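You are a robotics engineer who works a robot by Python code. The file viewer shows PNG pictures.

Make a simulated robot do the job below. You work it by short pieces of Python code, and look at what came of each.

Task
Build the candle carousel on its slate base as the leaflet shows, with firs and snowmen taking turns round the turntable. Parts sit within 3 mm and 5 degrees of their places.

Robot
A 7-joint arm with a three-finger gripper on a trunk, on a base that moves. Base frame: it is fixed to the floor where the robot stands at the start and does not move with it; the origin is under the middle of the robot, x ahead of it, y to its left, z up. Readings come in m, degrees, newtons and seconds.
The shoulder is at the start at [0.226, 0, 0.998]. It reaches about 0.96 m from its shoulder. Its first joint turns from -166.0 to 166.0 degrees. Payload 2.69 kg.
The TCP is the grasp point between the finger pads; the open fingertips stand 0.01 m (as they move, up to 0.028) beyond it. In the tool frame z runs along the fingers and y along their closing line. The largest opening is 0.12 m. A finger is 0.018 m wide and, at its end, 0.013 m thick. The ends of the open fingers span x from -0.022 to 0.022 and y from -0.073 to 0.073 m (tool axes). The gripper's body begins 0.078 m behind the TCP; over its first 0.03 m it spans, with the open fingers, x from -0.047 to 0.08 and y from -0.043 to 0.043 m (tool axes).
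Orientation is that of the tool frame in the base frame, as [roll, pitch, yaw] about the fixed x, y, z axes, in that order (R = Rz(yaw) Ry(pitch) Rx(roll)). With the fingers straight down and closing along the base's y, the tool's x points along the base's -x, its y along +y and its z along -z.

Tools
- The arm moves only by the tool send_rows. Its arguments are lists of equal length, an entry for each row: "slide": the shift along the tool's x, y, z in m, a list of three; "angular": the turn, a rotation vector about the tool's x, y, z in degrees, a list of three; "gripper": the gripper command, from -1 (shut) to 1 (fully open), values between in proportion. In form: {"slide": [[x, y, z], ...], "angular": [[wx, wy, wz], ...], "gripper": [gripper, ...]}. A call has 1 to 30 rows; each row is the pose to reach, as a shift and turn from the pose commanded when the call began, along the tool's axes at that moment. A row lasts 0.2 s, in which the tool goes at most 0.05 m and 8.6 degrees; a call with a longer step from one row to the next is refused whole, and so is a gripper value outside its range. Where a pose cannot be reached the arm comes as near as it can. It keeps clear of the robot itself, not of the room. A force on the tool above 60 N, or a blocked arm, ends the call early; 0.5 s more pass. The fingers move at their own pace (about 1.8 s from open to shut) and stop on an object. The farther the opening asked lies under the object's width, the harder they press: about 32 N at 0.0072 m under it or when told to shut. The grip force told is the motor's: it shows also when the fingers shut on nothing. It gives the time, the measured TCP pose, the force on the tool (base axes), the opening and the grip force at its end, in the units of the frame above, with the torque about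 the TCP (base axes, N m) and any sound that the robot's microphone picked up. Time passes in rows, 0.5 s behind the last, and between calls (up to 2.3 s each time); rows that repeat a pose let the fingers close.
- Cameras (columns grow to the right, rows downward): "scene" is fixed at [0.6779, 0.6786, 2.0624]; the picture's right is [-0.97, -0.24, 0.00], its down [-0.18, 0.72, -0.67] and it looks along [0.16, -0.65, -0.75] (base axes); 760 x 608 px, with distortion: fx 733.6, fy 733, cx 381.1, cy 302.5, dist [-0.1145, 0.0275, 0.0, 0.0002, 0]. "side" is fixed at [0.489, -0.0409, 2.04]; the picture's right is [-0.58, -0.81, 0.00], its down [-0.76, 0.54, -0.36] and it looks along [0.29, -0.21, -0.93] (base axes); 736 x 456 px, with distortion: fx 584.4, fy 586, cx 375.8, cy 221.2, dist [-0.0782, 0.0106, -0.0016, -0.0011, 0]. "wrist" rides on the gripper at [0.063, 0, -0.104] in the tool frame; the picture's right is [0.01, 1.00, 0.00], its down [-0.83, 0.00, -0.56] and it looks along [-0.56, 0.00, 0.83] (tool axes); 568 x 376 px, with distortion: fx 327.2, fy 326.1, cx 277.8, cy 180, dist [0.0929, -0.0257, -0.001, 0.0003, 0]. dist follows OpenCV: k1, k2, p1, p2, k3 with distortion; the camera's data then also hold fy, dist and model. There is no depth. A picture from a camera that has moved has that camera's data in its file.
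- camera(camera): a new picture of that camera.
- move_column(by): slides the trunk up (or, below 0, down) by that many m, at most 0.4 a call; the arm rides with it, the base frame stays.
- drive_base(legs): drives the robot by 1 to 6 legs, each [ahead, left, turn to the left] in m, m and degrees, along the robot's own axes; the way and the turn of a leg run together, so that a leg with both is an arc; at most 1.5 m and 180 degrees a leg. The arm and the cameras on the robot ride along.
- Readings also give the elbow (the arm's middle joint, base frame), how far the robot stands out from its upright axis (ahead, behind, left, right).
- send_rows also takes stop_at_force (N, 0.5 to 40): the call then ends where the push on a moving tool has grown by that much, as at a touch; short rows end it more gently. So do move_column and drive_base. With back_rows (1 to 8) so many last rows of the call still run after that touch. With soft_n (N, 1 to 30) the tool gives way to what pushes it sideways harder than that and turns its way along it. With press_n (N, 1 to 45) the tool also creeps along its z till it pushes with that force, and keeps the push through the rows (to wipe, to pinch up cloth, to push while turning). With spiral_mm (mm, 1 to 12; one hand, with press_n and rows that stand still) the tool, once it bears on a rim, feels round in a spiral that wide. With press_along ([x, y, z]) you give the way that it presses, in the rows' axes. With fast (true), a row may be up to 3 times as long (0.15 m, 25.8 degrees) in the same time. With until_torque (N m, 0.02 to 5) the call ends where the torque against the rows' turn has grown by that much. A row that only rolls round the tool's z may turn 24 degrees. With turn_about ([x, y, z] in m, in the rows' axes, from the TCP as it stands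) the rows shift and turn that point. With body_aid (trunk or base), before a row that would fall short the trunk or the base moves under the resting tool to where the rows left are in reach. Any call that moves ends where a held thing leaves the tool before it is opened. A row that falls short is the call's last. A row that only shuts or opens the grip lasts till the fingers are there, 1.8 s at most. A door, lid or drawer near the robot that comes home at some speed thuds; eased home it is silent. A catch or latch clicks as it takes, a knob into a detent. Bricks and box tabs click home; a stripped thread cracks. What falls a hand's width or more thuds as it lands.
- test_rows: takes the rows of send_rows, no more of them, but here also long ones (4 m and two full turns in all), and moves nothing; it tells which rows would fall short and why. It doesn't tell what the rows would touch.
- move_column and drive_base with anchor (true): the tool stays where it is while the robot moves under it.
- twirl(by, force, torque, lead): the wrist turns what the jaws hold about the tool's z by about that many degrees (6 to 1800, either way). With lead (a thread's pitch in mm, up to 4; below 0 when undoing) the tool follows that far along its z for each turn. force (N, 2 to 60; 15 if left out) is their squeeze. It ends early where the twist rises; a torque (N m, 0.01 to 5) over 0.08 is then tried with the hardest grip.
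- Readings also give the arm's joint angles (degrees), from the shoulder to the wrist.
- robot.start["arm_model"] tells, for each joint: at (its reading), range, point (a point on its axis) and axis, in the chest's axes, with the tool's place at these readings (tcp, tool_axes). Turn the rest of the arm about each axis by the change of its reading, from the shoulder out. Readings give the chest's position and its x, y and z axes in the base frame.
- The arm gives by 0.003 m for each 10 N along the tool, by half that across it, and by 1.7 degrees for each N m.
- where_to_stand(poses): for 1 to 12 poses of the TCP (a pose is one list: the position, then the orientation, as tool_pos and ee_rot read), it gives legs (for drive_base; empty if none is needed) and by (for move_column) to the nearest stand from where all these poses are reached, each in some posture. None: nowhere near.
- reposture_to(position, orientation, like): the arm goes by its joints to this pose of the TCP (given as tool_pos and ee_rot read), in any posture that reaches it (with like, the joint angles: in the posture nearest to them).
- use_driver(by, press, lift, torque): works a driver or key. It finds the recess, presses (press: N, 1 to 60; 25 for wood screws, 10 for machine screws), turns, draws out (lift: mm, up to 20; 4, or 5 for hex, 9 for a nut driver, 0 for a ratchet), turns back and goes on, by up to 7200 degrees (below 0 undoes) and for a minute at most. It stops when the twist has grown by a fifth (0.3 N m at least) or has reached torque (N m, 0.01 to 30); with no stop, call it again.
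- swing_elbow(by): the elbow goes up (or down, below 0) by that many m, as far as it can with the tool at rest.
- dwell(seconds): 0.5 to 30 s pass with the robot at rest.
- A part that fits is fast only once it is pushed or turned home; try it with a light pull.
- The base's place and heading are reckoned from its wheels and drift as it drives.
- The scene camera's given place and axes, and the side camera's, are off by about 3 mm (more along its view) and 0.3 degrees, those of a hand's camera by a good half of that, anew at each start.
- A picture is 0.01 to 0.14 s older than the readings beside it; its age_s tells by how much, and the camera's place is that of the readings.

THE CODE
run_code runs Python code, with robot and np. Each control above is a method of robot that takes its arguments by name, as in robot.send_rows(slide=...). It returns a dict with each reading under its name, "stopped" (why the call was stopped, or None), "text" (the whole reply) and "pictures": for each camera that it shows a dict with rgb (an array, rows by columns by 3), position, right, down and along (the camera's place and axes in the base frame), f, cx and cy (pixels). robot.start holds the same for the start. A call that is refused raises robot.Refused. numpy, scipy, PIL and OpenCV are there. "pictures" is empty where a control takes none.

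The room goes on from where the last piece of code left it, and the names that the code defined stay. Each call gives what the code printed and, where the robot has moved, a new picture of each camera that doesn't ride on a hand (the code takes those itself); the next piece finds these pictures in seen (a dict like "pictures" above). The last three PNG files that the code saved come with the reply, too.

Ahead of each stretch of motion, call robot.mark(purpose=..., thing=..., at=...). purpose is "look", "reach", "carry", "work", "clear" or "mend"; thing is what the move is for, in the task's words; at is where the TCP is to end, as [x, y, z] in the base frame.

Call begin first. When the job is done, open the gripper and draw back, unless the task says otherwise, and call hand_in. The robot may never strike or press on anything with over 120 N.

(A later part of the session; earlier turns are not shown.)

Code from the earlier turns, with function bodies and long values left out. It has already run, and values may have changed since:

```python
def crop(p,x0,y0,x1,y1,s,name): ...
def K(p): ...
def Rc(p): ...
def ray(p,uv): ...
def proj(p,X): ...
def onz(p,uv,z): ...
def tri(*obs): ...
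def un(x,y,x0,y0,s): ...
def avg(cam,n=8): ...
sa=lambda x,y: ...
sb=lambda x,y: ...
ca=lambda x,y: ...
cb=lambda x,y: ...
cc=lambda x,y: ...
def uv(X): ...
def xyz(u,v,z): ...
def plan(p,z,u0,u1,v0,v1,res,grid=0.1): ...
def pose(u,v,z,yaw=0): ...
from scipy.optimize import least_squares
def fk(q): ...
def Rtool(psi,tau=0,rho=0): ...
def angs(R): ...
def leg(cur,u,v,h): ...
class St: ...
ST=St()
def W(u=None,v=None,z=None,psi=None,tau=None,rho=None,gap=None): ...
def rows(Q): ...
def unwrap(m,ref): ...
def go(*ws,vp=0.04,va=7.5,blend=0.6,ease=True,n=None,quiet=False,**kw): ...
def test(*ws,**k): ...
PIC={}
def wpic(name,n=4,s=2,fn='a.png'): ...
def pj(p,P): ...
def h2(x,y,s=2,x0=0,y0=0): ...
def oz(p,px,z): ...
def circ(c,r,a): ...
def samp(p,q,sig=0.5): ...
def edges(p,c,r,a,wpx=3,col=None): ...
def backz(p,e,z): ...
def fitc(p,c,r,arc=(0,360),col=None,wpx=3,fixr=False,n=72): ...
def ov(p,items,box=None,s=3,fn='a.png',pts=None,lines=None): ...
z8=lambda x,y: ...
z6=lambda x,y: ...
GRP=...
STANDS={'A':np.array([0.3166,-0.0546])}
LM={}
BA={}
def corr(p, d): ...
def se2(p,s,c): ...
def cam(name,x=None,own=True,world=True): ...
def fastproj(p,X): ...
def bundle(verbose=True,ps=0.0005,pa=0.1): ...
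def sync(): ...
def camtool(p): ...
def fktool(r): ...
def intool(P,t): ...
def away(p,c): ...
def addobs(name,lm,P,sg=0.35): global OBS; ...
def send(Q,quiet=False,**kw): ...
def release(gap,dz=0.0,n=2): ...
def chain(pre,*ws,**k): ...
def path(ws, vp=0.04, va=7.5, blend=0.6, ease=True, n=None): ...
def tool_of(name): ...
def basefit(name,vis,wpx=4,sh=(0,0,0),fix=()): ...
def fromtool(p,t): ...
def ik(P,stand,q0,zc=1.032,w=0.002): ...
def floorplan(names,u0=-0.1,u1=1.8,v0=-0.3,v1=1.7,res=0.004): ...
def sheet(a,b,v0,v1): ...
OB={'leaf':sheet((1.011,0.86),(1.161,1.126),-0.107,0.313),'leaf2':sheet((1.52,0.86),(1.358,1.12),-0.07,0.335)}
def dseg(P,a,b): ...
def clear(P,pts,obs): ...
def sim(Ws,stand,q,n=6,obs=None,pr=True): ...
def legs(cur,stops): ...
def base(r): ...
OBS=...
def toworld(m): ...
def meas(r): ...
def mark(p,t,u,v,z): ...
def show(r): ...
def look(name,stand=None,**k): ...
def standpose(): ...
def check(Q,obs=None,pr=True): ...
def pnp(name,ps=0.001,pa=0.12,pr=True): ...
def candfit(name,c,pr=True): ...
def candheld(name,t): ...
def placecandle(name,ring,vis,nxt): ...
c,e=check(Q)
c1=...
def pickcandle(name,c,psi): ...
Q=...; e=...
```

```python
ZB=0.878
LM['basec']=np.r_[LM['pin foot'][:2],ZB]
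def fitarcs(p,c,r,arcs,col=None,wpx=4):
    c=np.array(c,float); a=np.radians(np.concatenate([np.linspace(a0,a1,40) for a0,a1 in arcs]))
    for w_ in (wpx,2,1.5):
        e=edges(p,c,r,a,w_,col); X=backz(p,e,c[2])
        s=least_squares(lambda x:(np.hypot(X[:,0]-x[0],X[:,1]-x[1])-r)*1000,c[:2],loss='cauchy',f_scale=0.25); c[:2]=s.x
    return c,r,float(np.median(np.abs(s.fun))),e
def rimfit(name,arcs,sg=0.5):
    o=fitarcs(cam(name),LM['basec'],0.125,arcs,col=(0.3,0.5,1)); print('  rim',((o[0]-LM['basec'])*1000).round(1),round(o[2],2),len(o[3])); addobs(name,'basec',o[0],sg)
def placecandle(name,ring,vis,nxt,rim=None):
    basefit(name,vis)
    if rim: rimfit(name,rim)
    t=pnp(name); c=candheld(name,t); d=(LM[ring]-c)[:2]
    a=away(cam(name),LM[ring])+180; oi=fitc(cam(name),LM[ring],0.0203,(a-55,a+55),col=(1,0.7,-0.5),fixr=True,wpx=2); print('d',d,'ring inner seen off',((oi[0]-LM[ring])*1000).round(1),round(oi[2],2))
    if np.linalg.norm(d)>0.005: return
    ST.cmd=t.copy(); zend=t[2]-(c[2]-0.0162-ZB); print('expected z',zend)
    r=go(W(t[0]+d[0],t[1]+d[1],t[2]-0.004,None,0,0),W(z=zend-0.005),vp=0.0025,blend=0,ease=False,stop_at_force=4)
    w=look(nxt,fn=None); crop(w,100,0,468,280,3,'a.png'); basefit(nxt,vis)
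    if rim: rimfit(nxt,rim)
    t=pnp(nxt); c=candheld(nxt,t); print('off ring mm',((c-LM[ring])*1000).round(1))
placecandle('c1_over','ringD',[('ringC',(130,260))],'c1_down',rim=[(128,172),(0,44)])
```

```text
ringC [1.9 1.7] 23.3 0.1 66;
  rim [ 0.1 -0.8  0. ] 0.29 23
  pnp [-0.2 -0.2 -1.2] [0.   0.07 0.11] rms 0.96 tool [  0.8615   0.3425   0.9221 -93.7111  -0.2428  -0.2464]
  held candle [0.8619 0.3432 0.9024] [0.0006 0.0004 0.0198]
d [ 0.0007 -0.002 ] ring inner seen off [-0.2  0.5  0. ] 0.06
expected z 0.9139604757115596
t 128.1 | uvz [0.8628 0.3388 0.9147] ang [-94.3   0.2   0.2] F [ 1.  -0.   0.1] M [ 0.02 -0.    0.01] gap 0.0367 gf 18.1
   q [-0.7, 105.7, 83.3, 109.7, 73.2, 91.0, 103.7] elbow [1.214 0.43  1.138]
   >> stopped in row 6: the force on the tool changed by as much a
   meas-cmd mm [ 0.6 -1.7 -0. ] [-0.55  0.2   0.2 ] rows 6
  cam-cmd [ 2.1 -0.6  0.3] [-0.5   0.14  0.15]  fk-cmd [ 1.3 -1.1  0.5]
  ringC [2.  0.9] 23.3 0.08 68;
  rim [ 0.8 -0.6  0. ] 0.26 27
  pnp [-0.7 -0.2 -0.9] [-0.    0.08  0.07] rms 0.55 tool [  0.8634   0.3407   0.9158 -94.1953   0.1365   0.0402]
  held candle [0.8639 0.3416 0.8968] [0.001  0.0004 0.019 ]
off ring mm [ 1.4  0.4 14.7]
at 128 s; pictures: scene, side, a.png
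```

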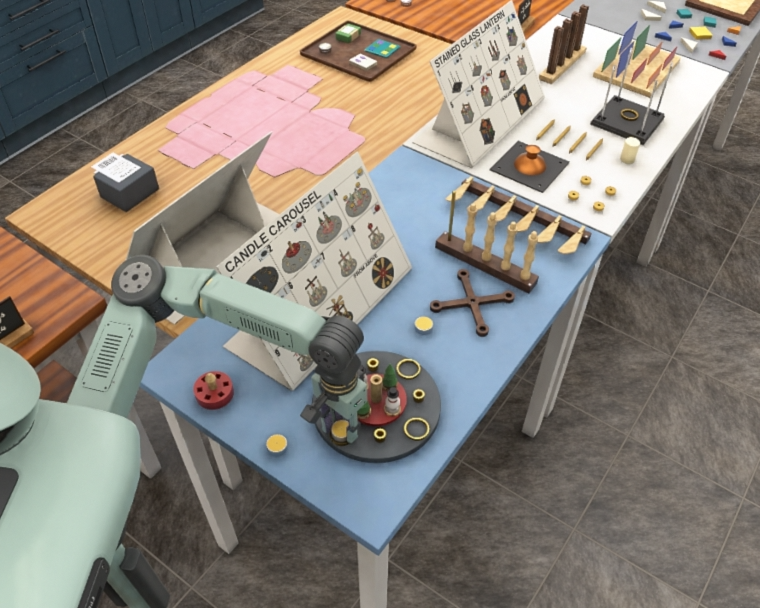

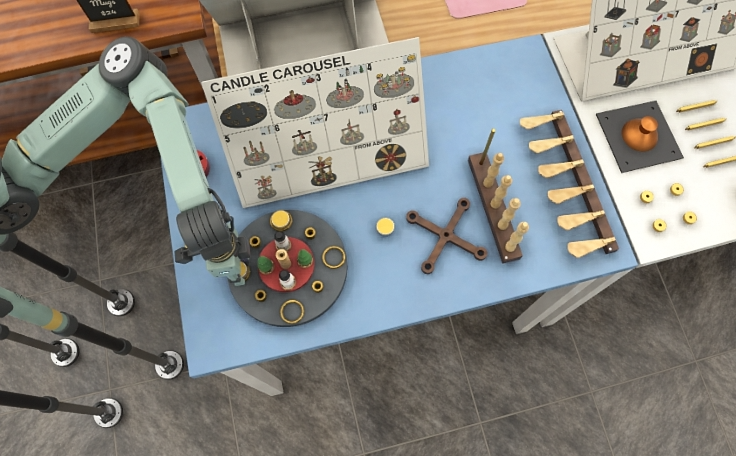

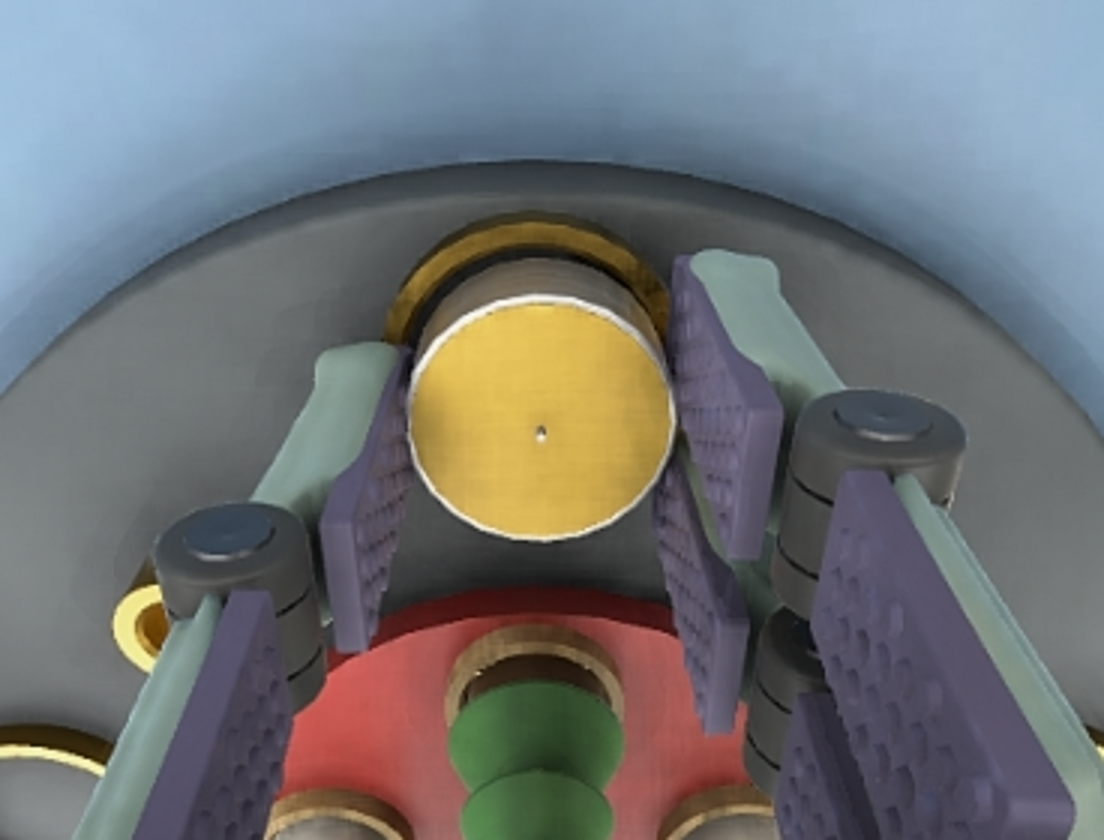

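```python
mark('clear','candle',0.865,0.345,0.97)
send(chain(release(0.056,0,2),W(u=0.864,v=0.343,z=0.965),vp=0.022),quiet=True)
w=look('c1_after',fn='b.png')
def candcheck(name,ring):
    w=cam(name); c=np.r_[LM[ring][:2],0.8943]
    for i in range(2):
        c,rr=candfit(name,c,pr=False); o=uv(w['position']); c=o+(c-o)*0.01895/rr
    a=away(w,LM[ring])+180; oi=fitc(w,LM[ring],0.0233,(a-100,a+100),col=(-1,-.7,1),fixr=True,wpx=3)
    print('  candle',c,'off mm',((c-LM[ring])*1000).round(1),'ring seen off',((oi[0]-LM[ring])*1000).round(1))
candcheck('c1_after','ringD'); candcheck('c4_after','ringA')
Q=path([W(0.91,0.39,0.968,-75,0,0,0.065),W(0.9505,0.4265,0.945,-55)],vp=0.03)
mark('reach','candle',0.9505,0.4265,0.893)
r=send(Q); w=look('c2_pre'); c2_,rr=candfit('c2_pre',LM['cand2'])
```

```text
cam-cmd [-0.5 -0.4  0.9] [-0.53  0.06  0.1 ]  fk-cmd [ 1.3 -0.9  0.9]
  candle [0.8609 0.3424 0.8944] off mm [-1.6  1.2 12.3] ring seen off [-1.   0.6  0. ]
  candle [0.9548 0.2355 0.892 ] off mm [0.  0.2 9.8] ring seen off [0.6 0.4 0. ]
t 131.9 | uvz [0.9526 0.4254 0.9448] ang [-55.3   0.4  -0. ] F [ 0.4 -0.7 -0.5] M [-0.01 -0.    0.05] gap 0.0648 gf 0.0
   q [-19.9, 108.7, 72.8, 128.9, 65.1, 91.1, 62.8] elbow [1.304 0.501 1.157]
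   meas-cmd mm [ 2.1 -1.1 -0.2] [-0.26  0.4  -0.  ] rows 7
  cam-cmd [ 0.1 -1.6 -0.3] [-0.39  0.31 -0.13]  fk-cmd [ 0.8 -2.3  0.2]
  candle wax [0.9503 0.4273 0.8742] 17.83 0.07 rim [0.9502 0.4273 0.8742] 18.8 0.06
at 132 s; pictures: scene, side, b.png, a.png
```

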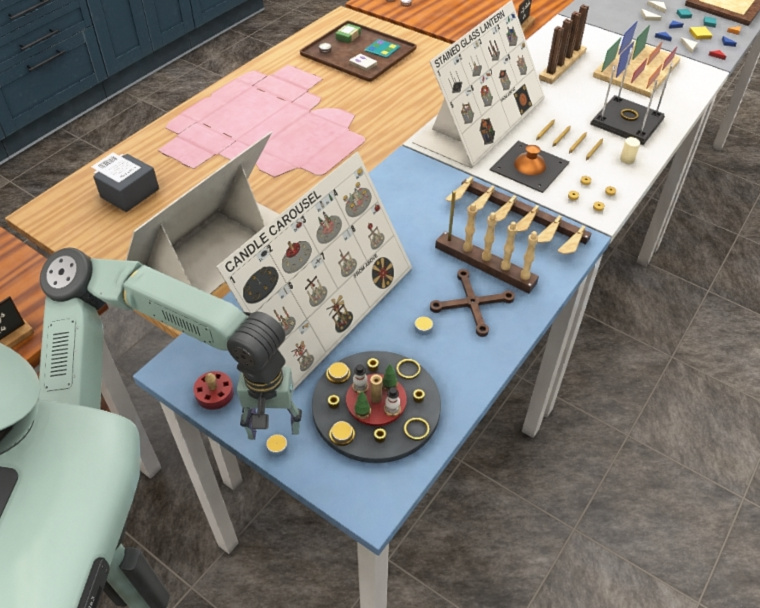

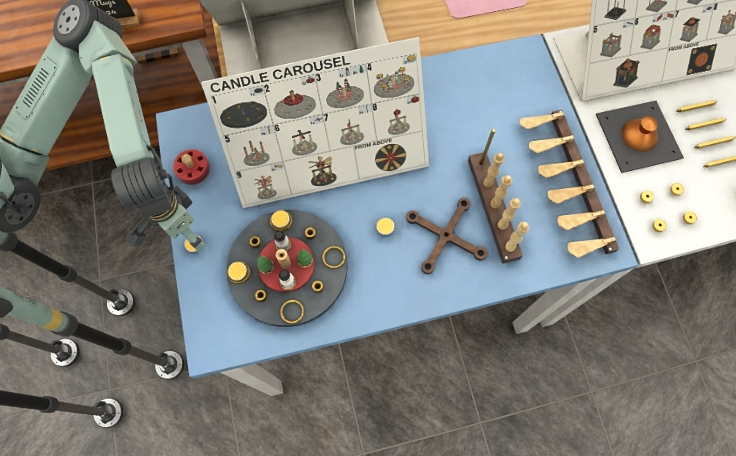

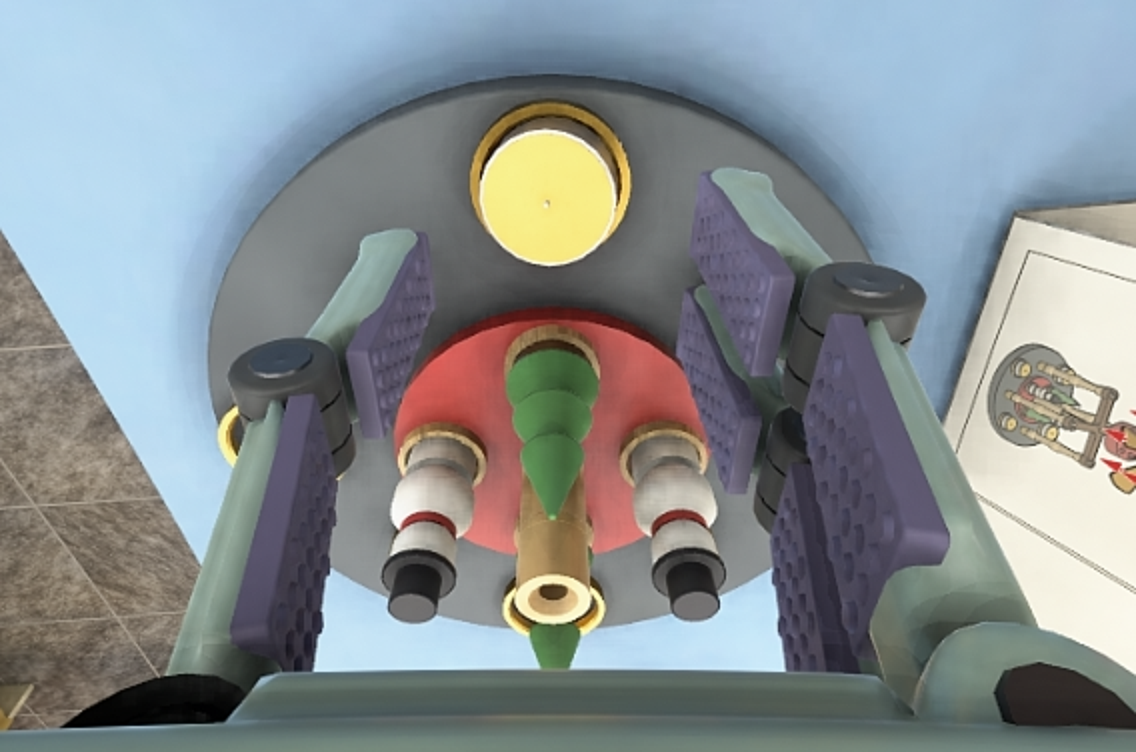

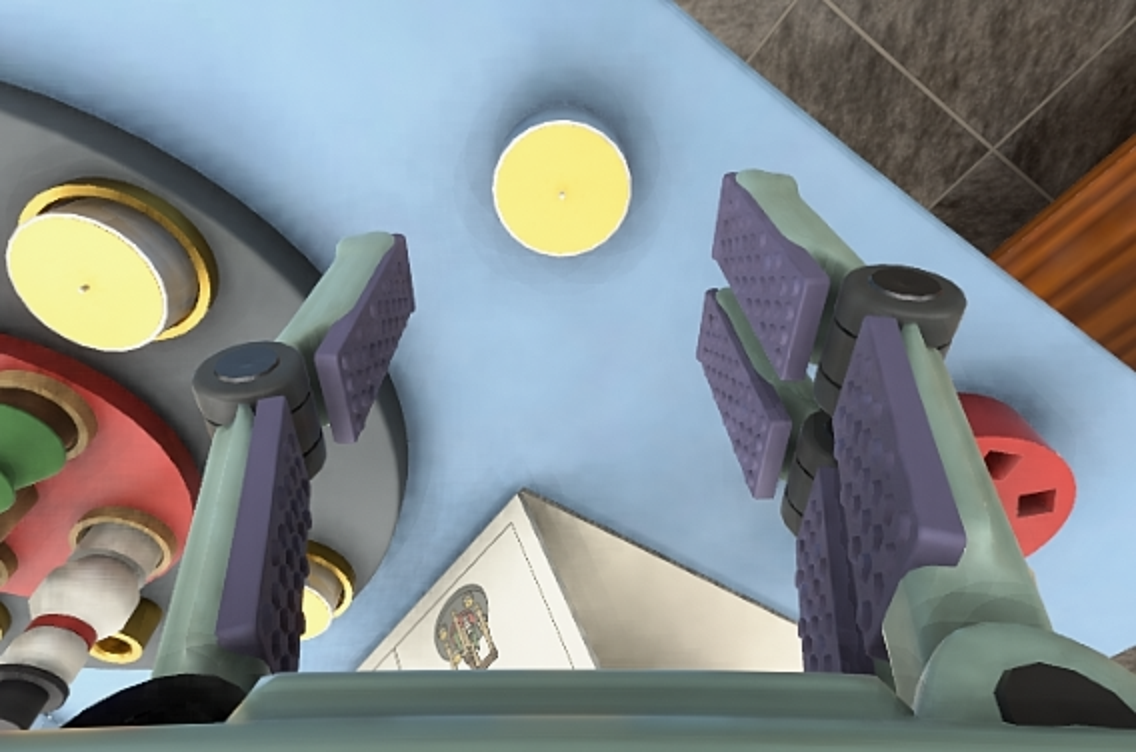

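```python
if pickcandle('c2',c2_,-55):
    Q=path([W(z=0.95),W(0.82,0.39,0.965,-30),W(0.757,0.28,0.96,-8),W(0.757,0.249,0.945,-6),W(z=0.922)],vp=[0.022,0.04,0.035,0.022,0.012])
    cl,e=check(Q)
    if cl>0.015 and e<0.001:
        mark('carry','candle',0.757,0.249,0.912); r=send(Q); w=look('c2_over')
```

```text
cam-cmd [1.7 1.1 1. ] [ 0.14 -0.1   0.05]  fk-cmd [1.1 0.3 0.5]
  held candle [0.952  0.4268 0.8742] [-0.0014 -0.0009  0.0193]
t 134.7 | uvz [0.9503 0.4266 0.8927] ang [-54.8  -0.1   0.1] F [ 0.4  0.3 -0.1] M [-0.03 -0.02  0.02] gap 0.037 gf 18.8
   q [-19.5, 105.7, 79.8, 132.4, 71.5, 86.8, 60.5] elbow [1.302 0.492 1.136]
   >> mean force: [-0.08, 0.06, 0.1]
   meas-cmd mm [ 0.1 -0.6  0.2] [ 0.24 -0.1   0.1 ] rows 1
  cam-cmd [1.7 1.1 0.9] [ 0.14 -0.09  0.06]  fk-cmd [1.1 0.3 0.4]
  held candle [0.953  0.4276 0.874 ] [-0.0013  0.0005  0.0194]
check: rows 15 clear (np.float64(0.051), 'elb', 'leaf') at [ 0.757  0.249  0.922 -6.   ] err 0.0000 q end [ 21. 111.  97.  80.  68.  87.  27.] margin [143.   7.  50.  15.  94.  25. 111.] elbow end [1.083 0.407 1.161] zmin 1.143
t 138.1 | uvz [0.7584 0.2475 0.923 ] ang [-6.  -0.   0.2] F [ 0.5 -0.4  0.1] M [ 0.04 -0.   -0.01] gap 0.037 gf 19.1
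   q [21.2, 106.9, 92.0, 78.3, 72.9, 91.6, 26.1] elbow [1.083 0.404 1.137]
   meas-cmd mm [ 1.4 -1.5  1. ] [ 0.04 -0.    0.2 ] rows 15
  cam-cmd [ 1.  -0.6 -0.5] [ 0.03 -0.09  0.28]  fk-cmd [ 1.  -0.8 -1.5]
at 138 s; pictures: scene, side, b.png, a.png
```

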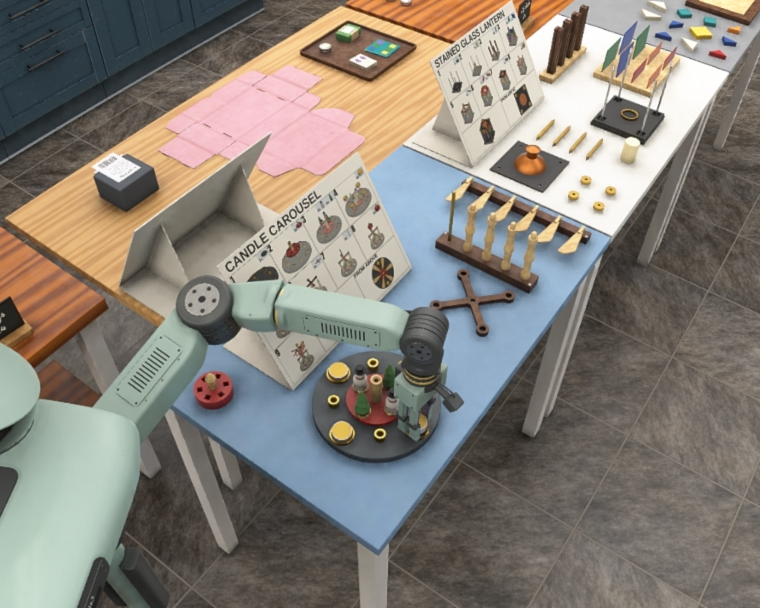

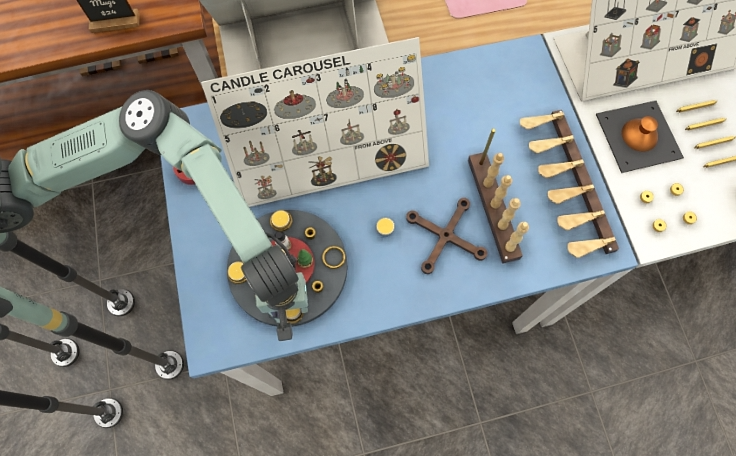

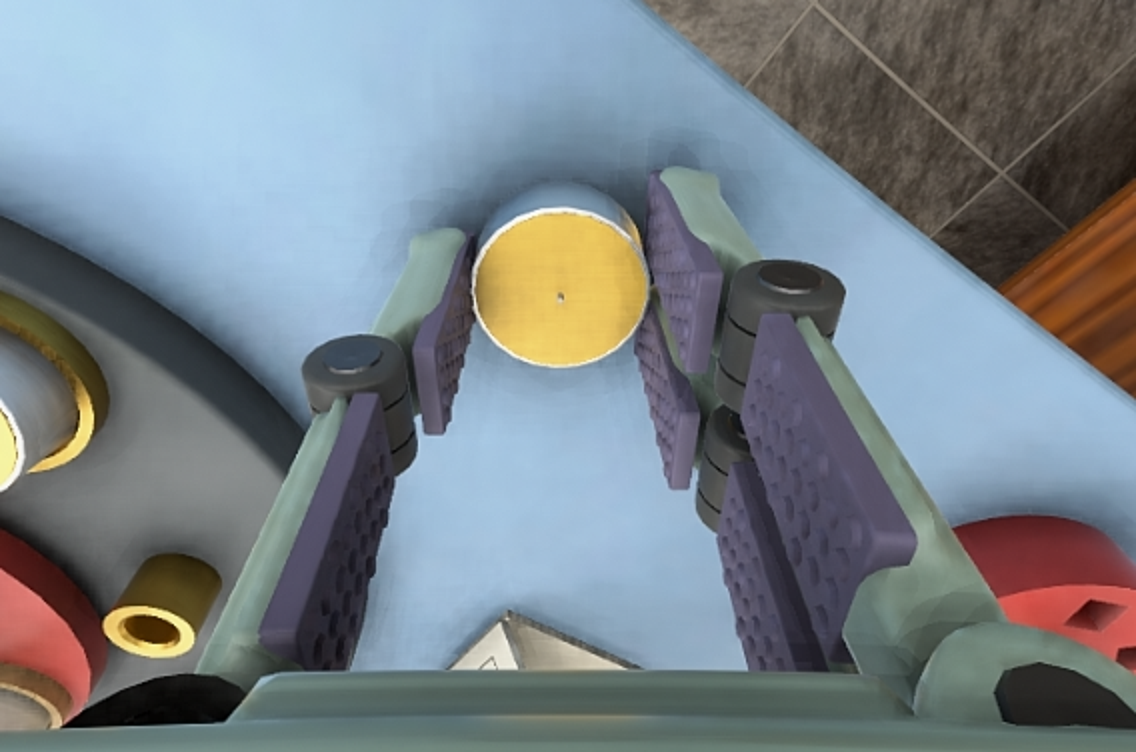

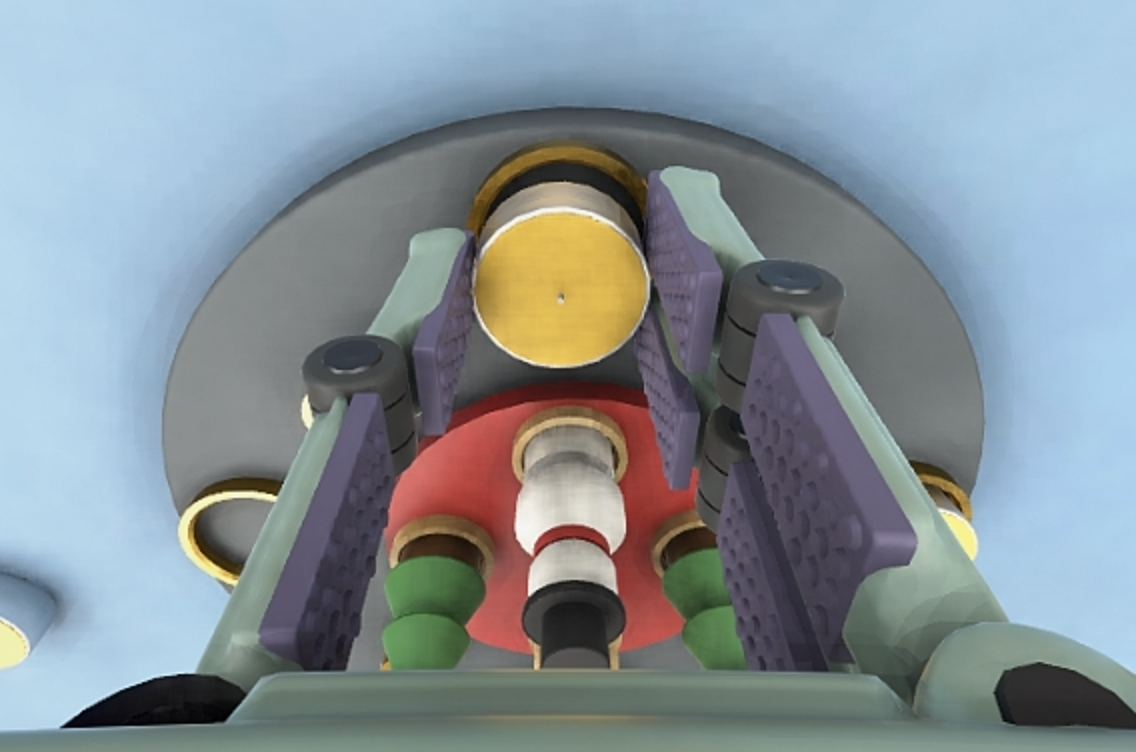

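```python
w=cam('c4_over'); a=away(w,LM['ringA'])+180; oi=fitc(w,LM['ringA'],0.0203,(a-55,a+55),col=(1,0.7,-0.5),fixr=True,wpx=2); bias=(oi[0]-LM['ringA'])[:2]@[np.cos(np.radians(a)),np.sin(np.radians(a))]; print('calib',(oi[0]-LM['ringA'])*1000,bias); RIN=0.0203+bias
def ringinner(name,ring):
    w=cam(name); a=away(w,LM[ring])+180; oi=fitc(w,LM[ring],RIN,(a-55,a+55),col=(1,0.7,-0.5),fixr=True,wpx=4); print('  inner',((oi[0]-LM[ring])*1000).round(1),round(oi[2],2)); addobs(name,ring,oi[0],0.4)
def placecandle(name,ring,vis,nxt):
    basefit(name,vis); ringinner(name,ring)
    t=pnp(name); c=candheld(name,t); d=(LM[ring]-c)[:2]; print('d',d)
    if np.linalg.norm(d)>0.005: return
    ST.cmd=t.copy(); zend=t[2]-(c[2]-0.0162-ZB); print('expected z',zend)
    r=go(W(t[0]+d[0],t[1]+d[1],t[2]-0.004,None,0,0),W(z=zend-0.005),vp=0.0025,blend=0,ease=False,stop_at_force=4)
    w=look(nxt,fn=None); crop(w,100,0,468,280,3,'a.png'); basefit(nxt,vis)
    t=pnp(nxt); c=candheld(nxt,t); print('off ring mm',((c-LM[ring])*1000).round(1))
placecandle('c2_over','ringC',[('ringB',(220,350))],'c2_down')
```

```text
calib [ 0.5441 -0.0957  0.    ] -0.0005504808175192438
  ringB [-0.3  2.2] 23.3 0.08 58;
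  inner [0.5 0.8 0. ] 0.11
  pnp [-0.7 -0.2 -1.5] [ 0.02  0.08 -0.03] rms 0.25 tool [ 0.757   0.2476  0.9227 -6.0343 -0.0747  0.2249]
  held candle [0.7583 0.2481 0.9035] [-0.0012  0.0005  0.0192]
d [-0.0016  0.0007]
expected z 0.913393814298966
t 139.9 | uvz [0.7572 0.2499 0.9123] ang [-6.   0.4 -0.2] F [ 0.  -0.3  1. ] M [ 0.01  0.   -0.02] gap 0.037 gf 18.7
   q [21.2, 106.4, 92.7, 79.1, 73.7, 90.9, 25.4] elbow [1.086 0.402 1.135]
   >> stopped in row 6: the force on the tool changed by as much a
   meas-cmd mm [ 1.8  1.5 -0. ] [ 0.07  0.4  -0.2 ] rows 6
  cam-cmd [1.5 0.7 0.7] [ 0.17  0.31 -0.14]  fk-cmd [ 2.7  0.4 -1.6]
  ringB [1.6 0.2] 23.3 0.09 59;
  pnp [-0.5 -0.7 -0. ] [-0.04  0.03 -0.02] rms 0.13 tool [ 0.7561  0.2485  0.9126 -5.8994  0.2697 -0.1434]
  held candle [0.7574 0.2488 0.8937] [-0.0011  0.0005  0.019 ]
off ring mm [ 0.7 -0.  11.6]
at 140 s; pictures: scene, side, a.png
```

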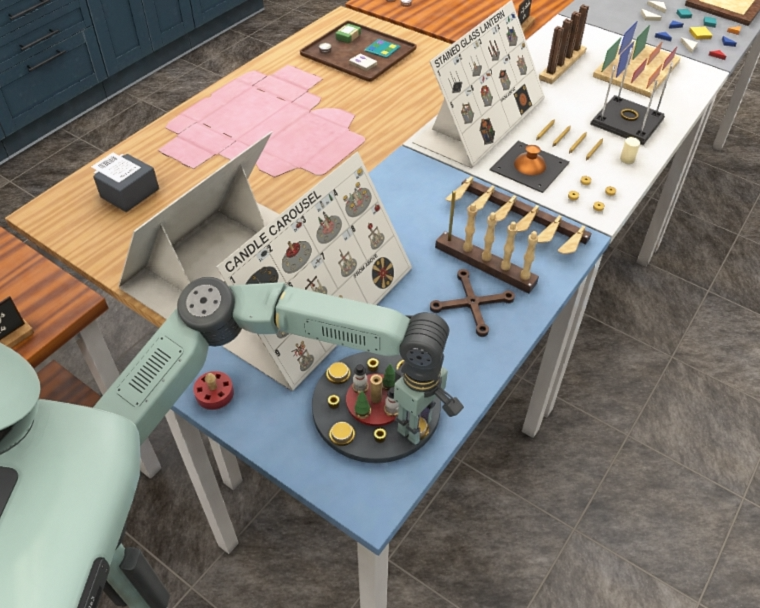

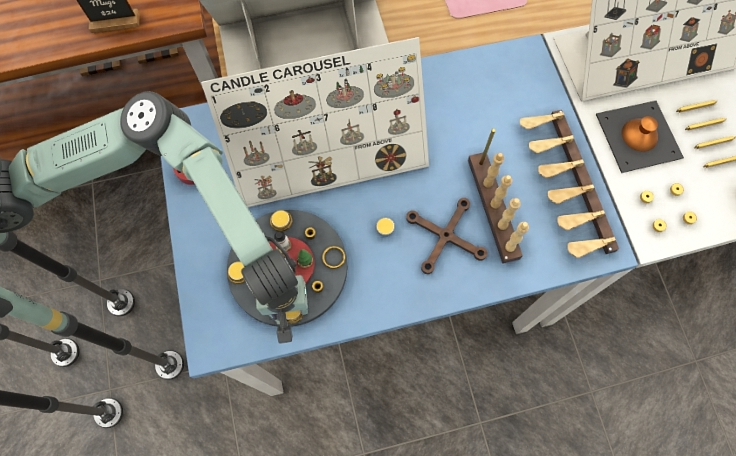

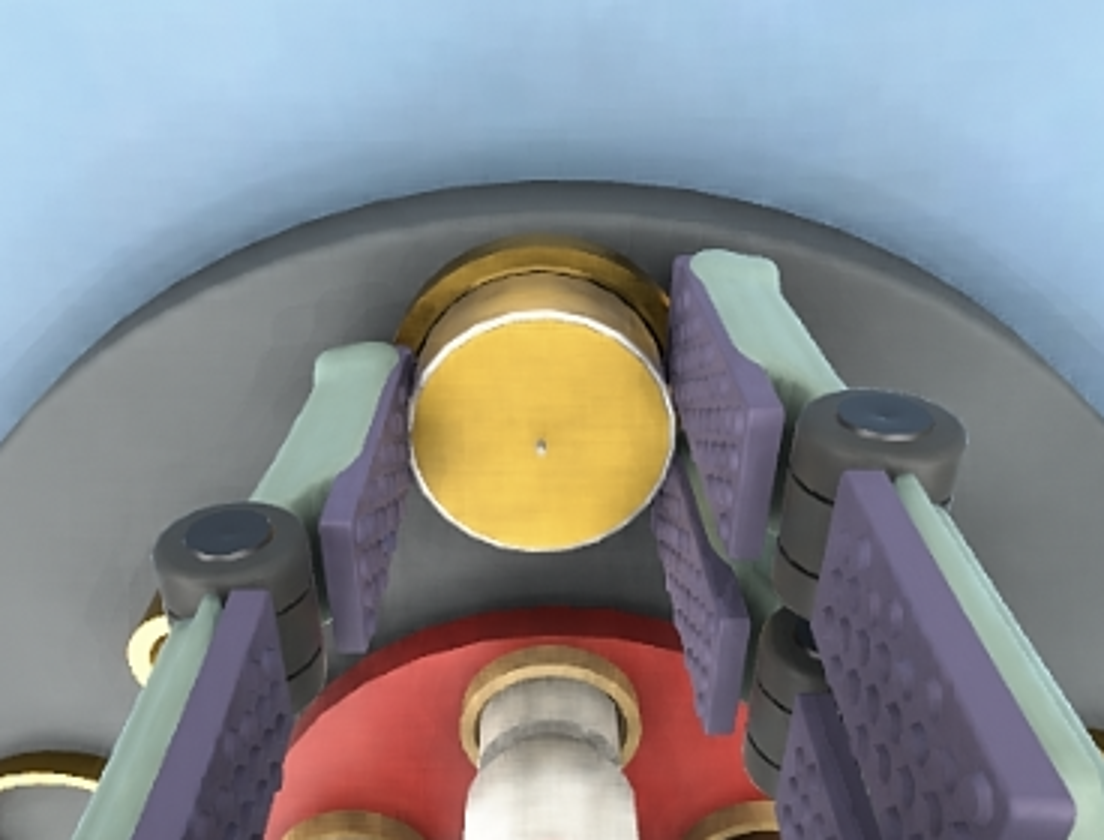

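```python
mark('clear','candle',0.88,0.38,1.09)
send(chain(release(0.056,0,2),W(u=0.755,z=0.97),vp=0.022),quiet=True)
w=look('c2_after',fn='b.png'); candcheck('c2_after','ringC')
Q=path([W(0.77,0.29,1.05,-6,0,0,0.065),W(0.9,0.39,1.09,-6)],vp=0.04); c,e=check(Q)
if c>0.015 and e<0.001:
    r=send(Q)
    Ls=legs(ST.r['robot x, y, heading'],[(0.58,0.955,-35),(0.28,0.57,-10),(0.289,-0.172,0.3)]); print(np.round(Ls,3))
    mark('reach','candle',0.893,0.0225,0.893)
    r=robot.drive_base(legs=Ls); ST.r=r; print(base(r),r['stopped'])
    STANDS['V']=base(r)[:2]; ST.stand='V'; BA['sV']=np.zeros(4); ST.cmd=meas(r); show(r)
    w=look('V0')
```

```text
cam-cmd [0.8 1.7 0.4] [-0.03  0.29 -0.03]  fk-cmd [ 2.1  0.7 -1.8]
  candle [0.7578 0.2502 0.8925] off mm [ 1.1  1.3 10.3] ring seen off [0.9 1.7 0. ]
check: rows 9 clear (np.float64(0.056), 'elb', 'leaf') at [ 0.758  0.257  0.986 -6.027] err 0.0000 q end [ -9. 119.  64. 106.  54. 104.  17.] margin [143.   5.  59.  41.  95.  11. 146.] elbow end [1.233 0.484 1.22 ] zmin 1.168
t 144.3 | uvz [0.9002 0.391  1.0903] ang [-6.   0.3 -0.2] F [-1.1  0.2  1. ] M [-0.01  0.03 -0.01] gap 0.065 gf 0.1
   q [-7.1, 116.3, 62.9, 106.1, 56.2, 105.8, 15.4] elbow [1.232 0.477 1.21 ]
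   meas-cmd mm [0.2 1.  0.3] [ 0.04  0.3  -0.2 ] rows 9
[[-0.253 -0.281 25.1  ]
 [-0.131 -0.474 25.   ]
 [ 0.072 -0.74  10.3  ]]
[ 0.303  -0.1716  1.8   ] None
t 156.7 | uvz [ 0.7659 -0.4784  1.0891] ang [56.4  0.4  0. ] F [ 0.1 -0.6 -0.4] M [-0.03 -0.01  0.  ] gap 0.065 gf 0.1
   q [-7.0, 116.3, 63.1, 106.0, 56.2, 105.9, 15.4] elbow [ 0.845 -0.146  1.209]
  cam-cmd [0.4 0.5 0.7] [-0.04 -0.03  0.  ]  fk-cmd [0.4 0.5 0.4]
at 157 s; pictures: scene, side, b.png, a.png
```

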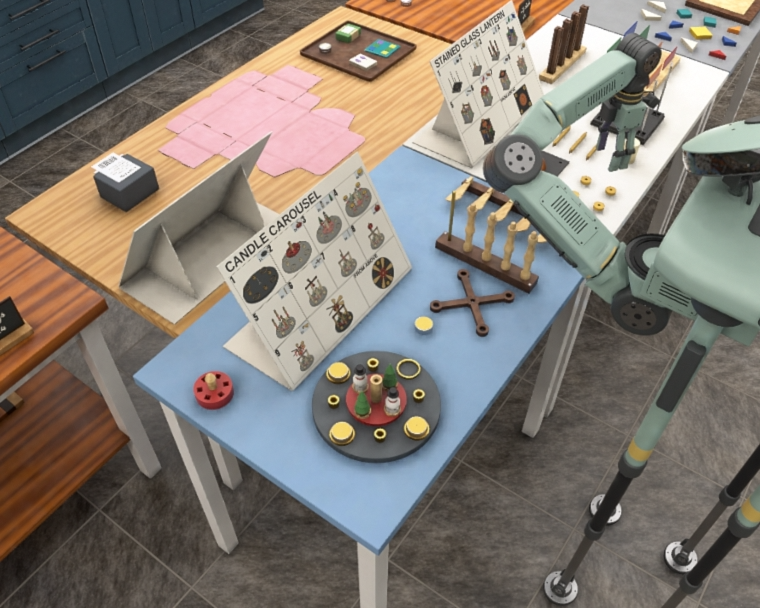

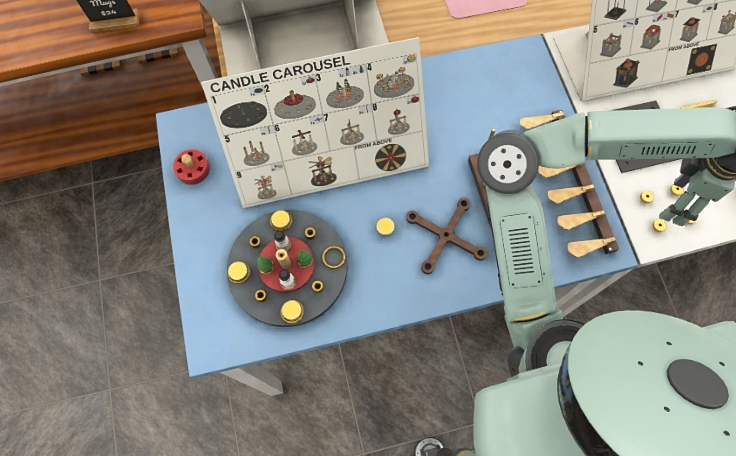

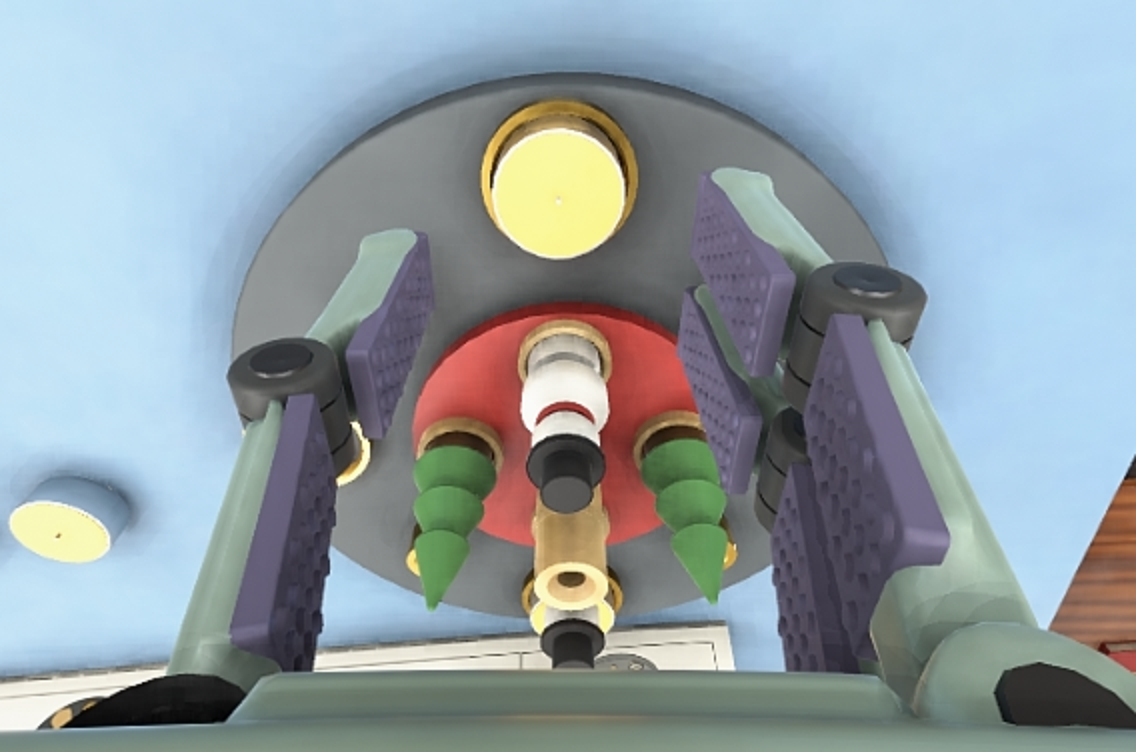

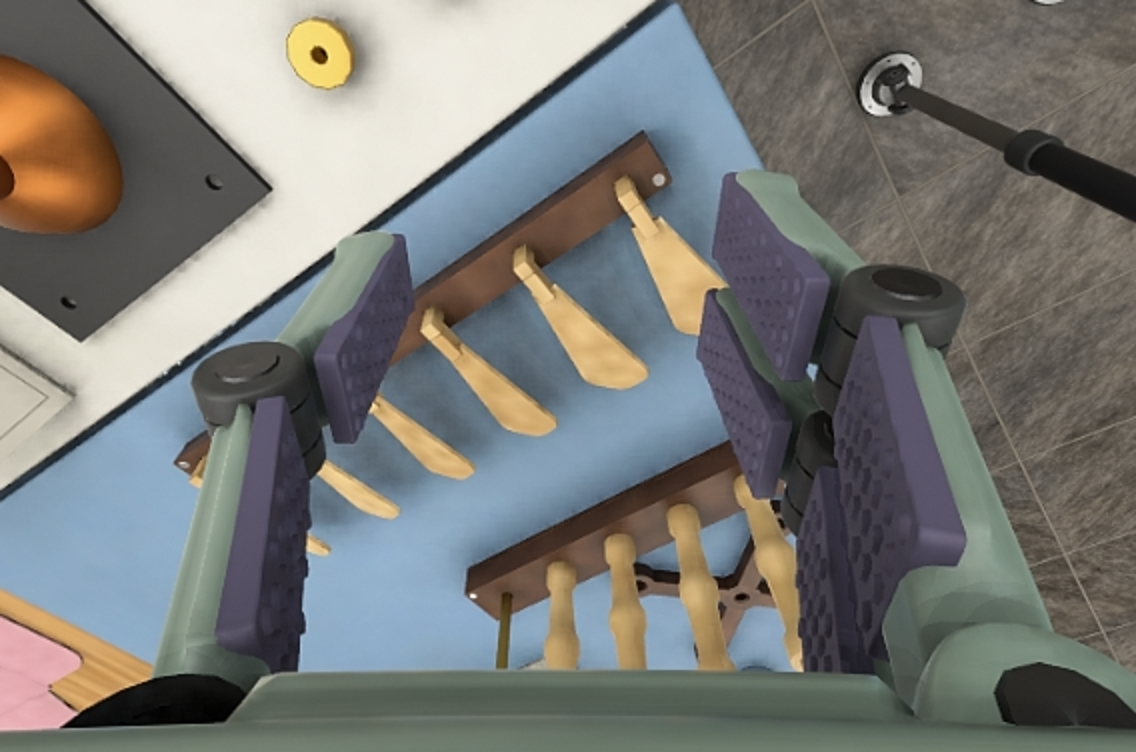

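```python
def blob(name,px,rad=3,dark=False):
    im=PIC[name]['rgb'].astype(float)[...,2]; im=255-im if dark else im
    x,y=px
    for i in range(3):
        xs,ys=np.meshgrid(np.arange(int(round(x))-rad-1,int(round(x))+rad+2),np.arange(int(round(y))-rad-1,int(round(y))+rad+2))
        p=im[ys,xs]; m=(np.hypot(xs-x,ys-y)<=rad+.5); v=np.clip(p-(p[m].min()+p[m].max())/2,0,None)*m; x,y=(xs*v).sum()/v.sum(),(ys*v).sum()/v.sum()
    return (x,y)
OBS+=[('V0','vdot',blob('V0',h2(658,179),4),.4),('V0','vdot2',blob('V0',h2(185,464),2),.5),('V0','rackdot2',blob('V0',h2(473,596),2),.5),('V0','cr c',h2(741,597),1.0)]
OBS=[o for o in OBS if o[1]!='basec' and o[0] not in('c1_over','c1_down','c2_over','c2_down')]
import time; t0=time.time(); bundle(False,ps=0.0008); print(time.time()-t0,'sV',BA['sV'][:2]*1000,np.degrees(BA['sV'][2]),BA['cV0'],(BA['mount'][:3]*1000).round(1),np.degrees(BA['mount'][3:]).round(2))
ST.cmd=tool_of('V0'); print(ST.cmd,standpose())
for l in ['pin foot']+GRP['ring']+GRP['sock']+GRP['p']+GRP['cr']+['rod top','rod foot','cand3','vdot','vdot2','rackdot','tablecorner']: print(l,LM[l])
def column(u,v,z0,z1,r=0.01): return np.array([[u+r*np.cos(a),v+r*np.sin(a),z] for z in np.linspace(z0,z1,8) for a in np.arange(0,6.2,1.57)])
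OB={'leaf':OB['leaf'],'rod':column(*LM['rod top'][:2],0.88,1.029,0.003),'fig':column(0.856,0.242,0.9,0.955,0.05)}
for k in GRP['p']: OB[k]=column(*LM[k][:2],0.88,1.017)
Q=path([W(0.82,-0.25,1.09,65,0,0),W(0.88,-0.05,1.06,78),W(0.893,0.02,0.99,86),W(z=0.945)],vp=[0.04,0.04,0.035,0.02]); c,e=check(Q)
if c>0.015 and e<0.001:
    r=send(Q); w=look('c3_pre'); c3,rr=candfit('c3_pre',LM['cand3'])
```

```text
29.22510027885437 sV [-11.3917   0.8873] -1.6559777955307386 [ 0.     -0.0001  0.0001 -0.0003  0.0001  0.0001] [-0.7 -1.3 -0.7] [ 0.03 -0.01 -0.14]
[ 0.7458 -0.4903  1.0896 54.7004  0.3528 -0.0056] (np.float64(0.2916383564646437), np.float64(-0.17073041332480382), np.float64(0.14402220446926206))
pin foot [0.8555 0.2419 0.8794]
ringA [0.9546 0.2351 0.8822]
ringB [0.8488 0.1429 0.8822]
ringC [0.7565 0.2486 0.8822]
ringD [0.8623 0.3409 0.8822]
sockAB [0.9095 0.18   0.8923]
sockBC [0.7937 0.1879 0.8923]
sockCD [0.8016 0.3038 0.8923]
sockDA [0.9175 0.2959 0.8923]
p1 [ 0.932  -0.2168  1.0164]
p2 [ 0.8826 -0.2179  1.0164]
p3 [ 0.8328 -0.2182  1.0164]
p4 [ 0.7828 -0.2186  1.0164]
cr c [ 0.846  -0.1001  0.8699]
cr1 [ 0.9058 -0.1571  0.8699]
cr2 [ 0.7891 -0.1595  0.8699]
cr3 [ 0.7864 -0.0432  0.8698]
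cr4 [ 0.9027 -0.0404  0.8698]
rod top [ 0.9831 -0.2184  1.0286]
rod foot [ 0.983  -0.2184  0.8819]
cand3 [0.8926 0.0223 0.8743]
vdot [ 0.7293 -0.4277  0.8794]
vdot2 [ 1.0681 -0.4404  0.8794]
rackdot [ 0.763  -0.2047  0.8824]
tablecorner [0.6798 0.4748 0.8579]
check: rows 19 clear (np.float64(0.092), 'up', 'p4') at [ 0.752 -0.47   1.09  55.553] err 0.0000 q end [-83.  91.  68. 115.  79. 110.  59.] margin [ 81.   9.  79.  28.  85.   0. 113.] elbow end [0.596 0.183 1.053] zmin 1.053
t 160.8 | uvz [0.8929 0.0188 0.9449] ang [86.1  0.1 -0. ] F [-0.3  0.3  0.4] M [ 0.03 -0.01  0.02] gap 0.065 gf 0.0
   q [-86.5, 103.0, 75.4, 115.3, 72.0, 97.1, 62.4] elbow [0.57  0.176 1.125]
   meas-cmd mm [-0.1 -1.2 -0.1] [ 0.14  0.1  -0.  ] rows 19
  cam-cmd [ 0.2 -1.3  0.7] [ 0.17  0.09 -0.15]  fk-cmd [-0.3  0.1  0.9]
  candle wax [0.8925 0.0218 0.8743] 17.93 0.07 rim [0.8925 0.0217 0.8743] 18.86 0.07
at 161 s; pictures: scene, side, a.png
```

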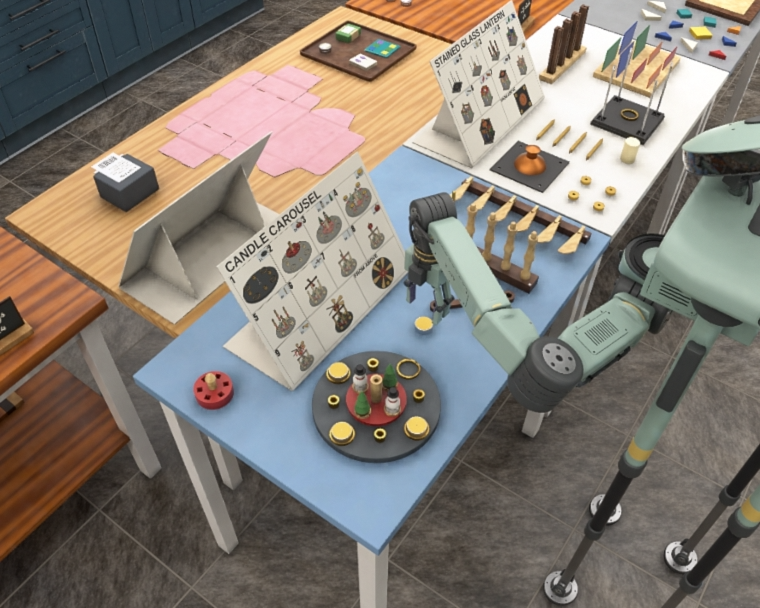

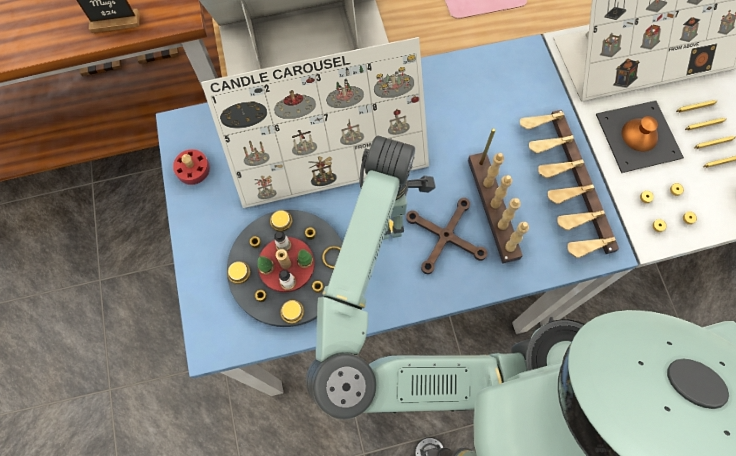

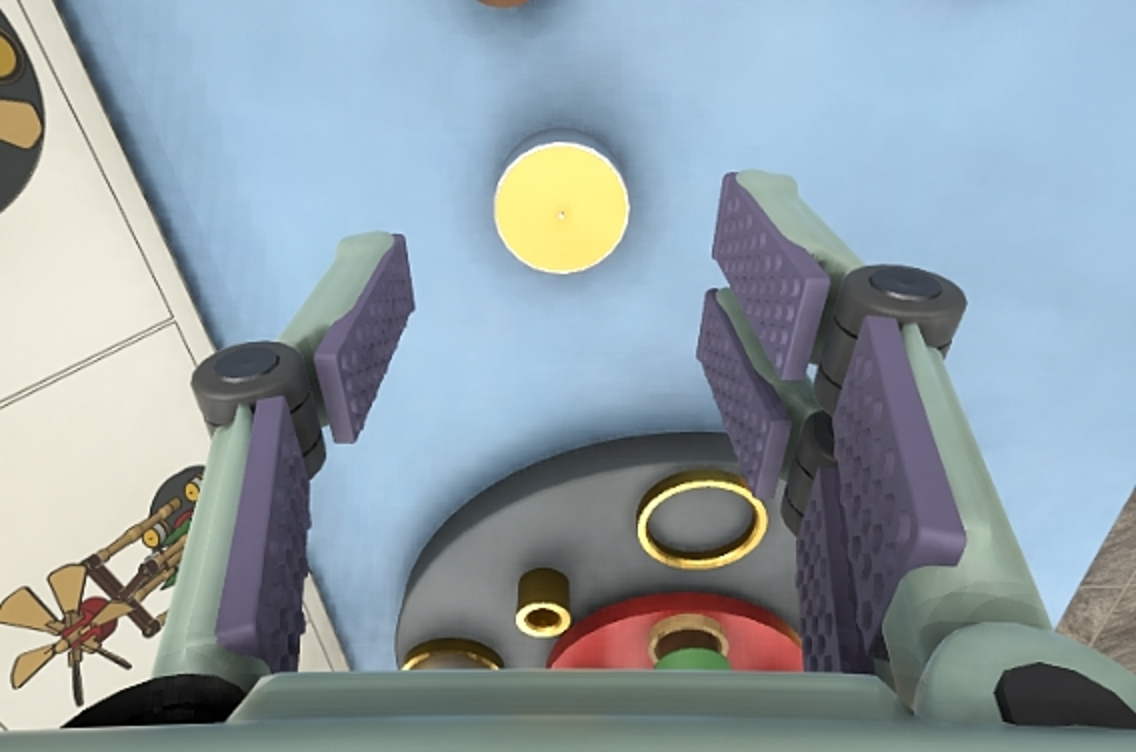

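```python
basefit('c3_pre',['sockAB','ringB']); addobs('c3_pre','cand3',c3)
if pickcandle('c3',c3,86):
    Q=path([W(z=0.94),W(0.853,0.13,0.947,86),W(0.8488,0.1429,0.936),W(z=0.922)],vp=[0.02,0.035,0.018,0.011])
    cl,e=check(Q)
    if cl>0.015 and e<0.001:
        mark('carry','candle',0.8488,0.1429,0.912); r=send(Q); w=look('c3_over')
```

```text
sockAB [-0.3  0.6] 10.61 0.11 72;  ringB [-0.6  0.2] 23.3 0.1 72;
  cam-cmd [0.2 2.2 0.5] [ 0.03  0.12 -0.13]  fk-cmd [-0.4  1.7 -0.2]
  held candle [0.8926 0.0238 0.874 ] [0.0002 0.0001 0.019 ]
t 163.6 | uvz [0.8926 0.0225 0.893 ] ang [85.8 -0.1  0. ] F [ 0.6 -0.3  0.1] M [-0.01 -0.02 -0.02] gap 0.0365 gf 18.9
   q [-87.0, 99.3, 81.0, 117.8, 77.5, 93.5, 62.4] elbow [0.569 0.181 1.098]
   >> mean force: [0.06, -0.1, -0.01]
   meas-cmd mm [0.1 0.8 0.5] [-0.16 -0.1   0.  ] rows 1
  cam-cmd [ 1.3  2.2 -0. ] [-0.28 -0.13  0.07]  fk-cmd [-0.3  1.6  0.7]
  held candle [0.8934 0.0238 0.8734] [0.0001 0.0004 0.019 ]
check: rows 10 clear (np.float64(0.042), 'hand', 'fig') at [ 0.849  0.143  0.922 86.   ] err 0.0000 q end [-99.  98.  78. 110.  78.  99.  82.] margin [65. 22. 67. 29. 86. 15. 90.] elbow end [0.495 0.186 1.095] zmin 1.095
t 166.0 | uvz [0.8482 0.1437 0.9197] ang [85.8 -0.1  0. ] F [-0.6  0.3  1.1] M [-0.02 -0.01 -0.02] gap 0.0365 gf 18.3
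   q [-99.6, 101.7, 80.1, 109.6, 75.5, 95.2, 82.6] elbow [0.491 0.184 1.116]
   meas-cmd mm [-0.6  0.8 -2.3] [-0.16 -0.1   0.  ] rows 10
  cam-cmd [ 0.4  1.9 -0.9] [-0.17 -0.14 -0.03]  fk-cmd [-0.2  1.7 -1. ]
at 166 s; pictures: scene, side, b.png, a.png
```

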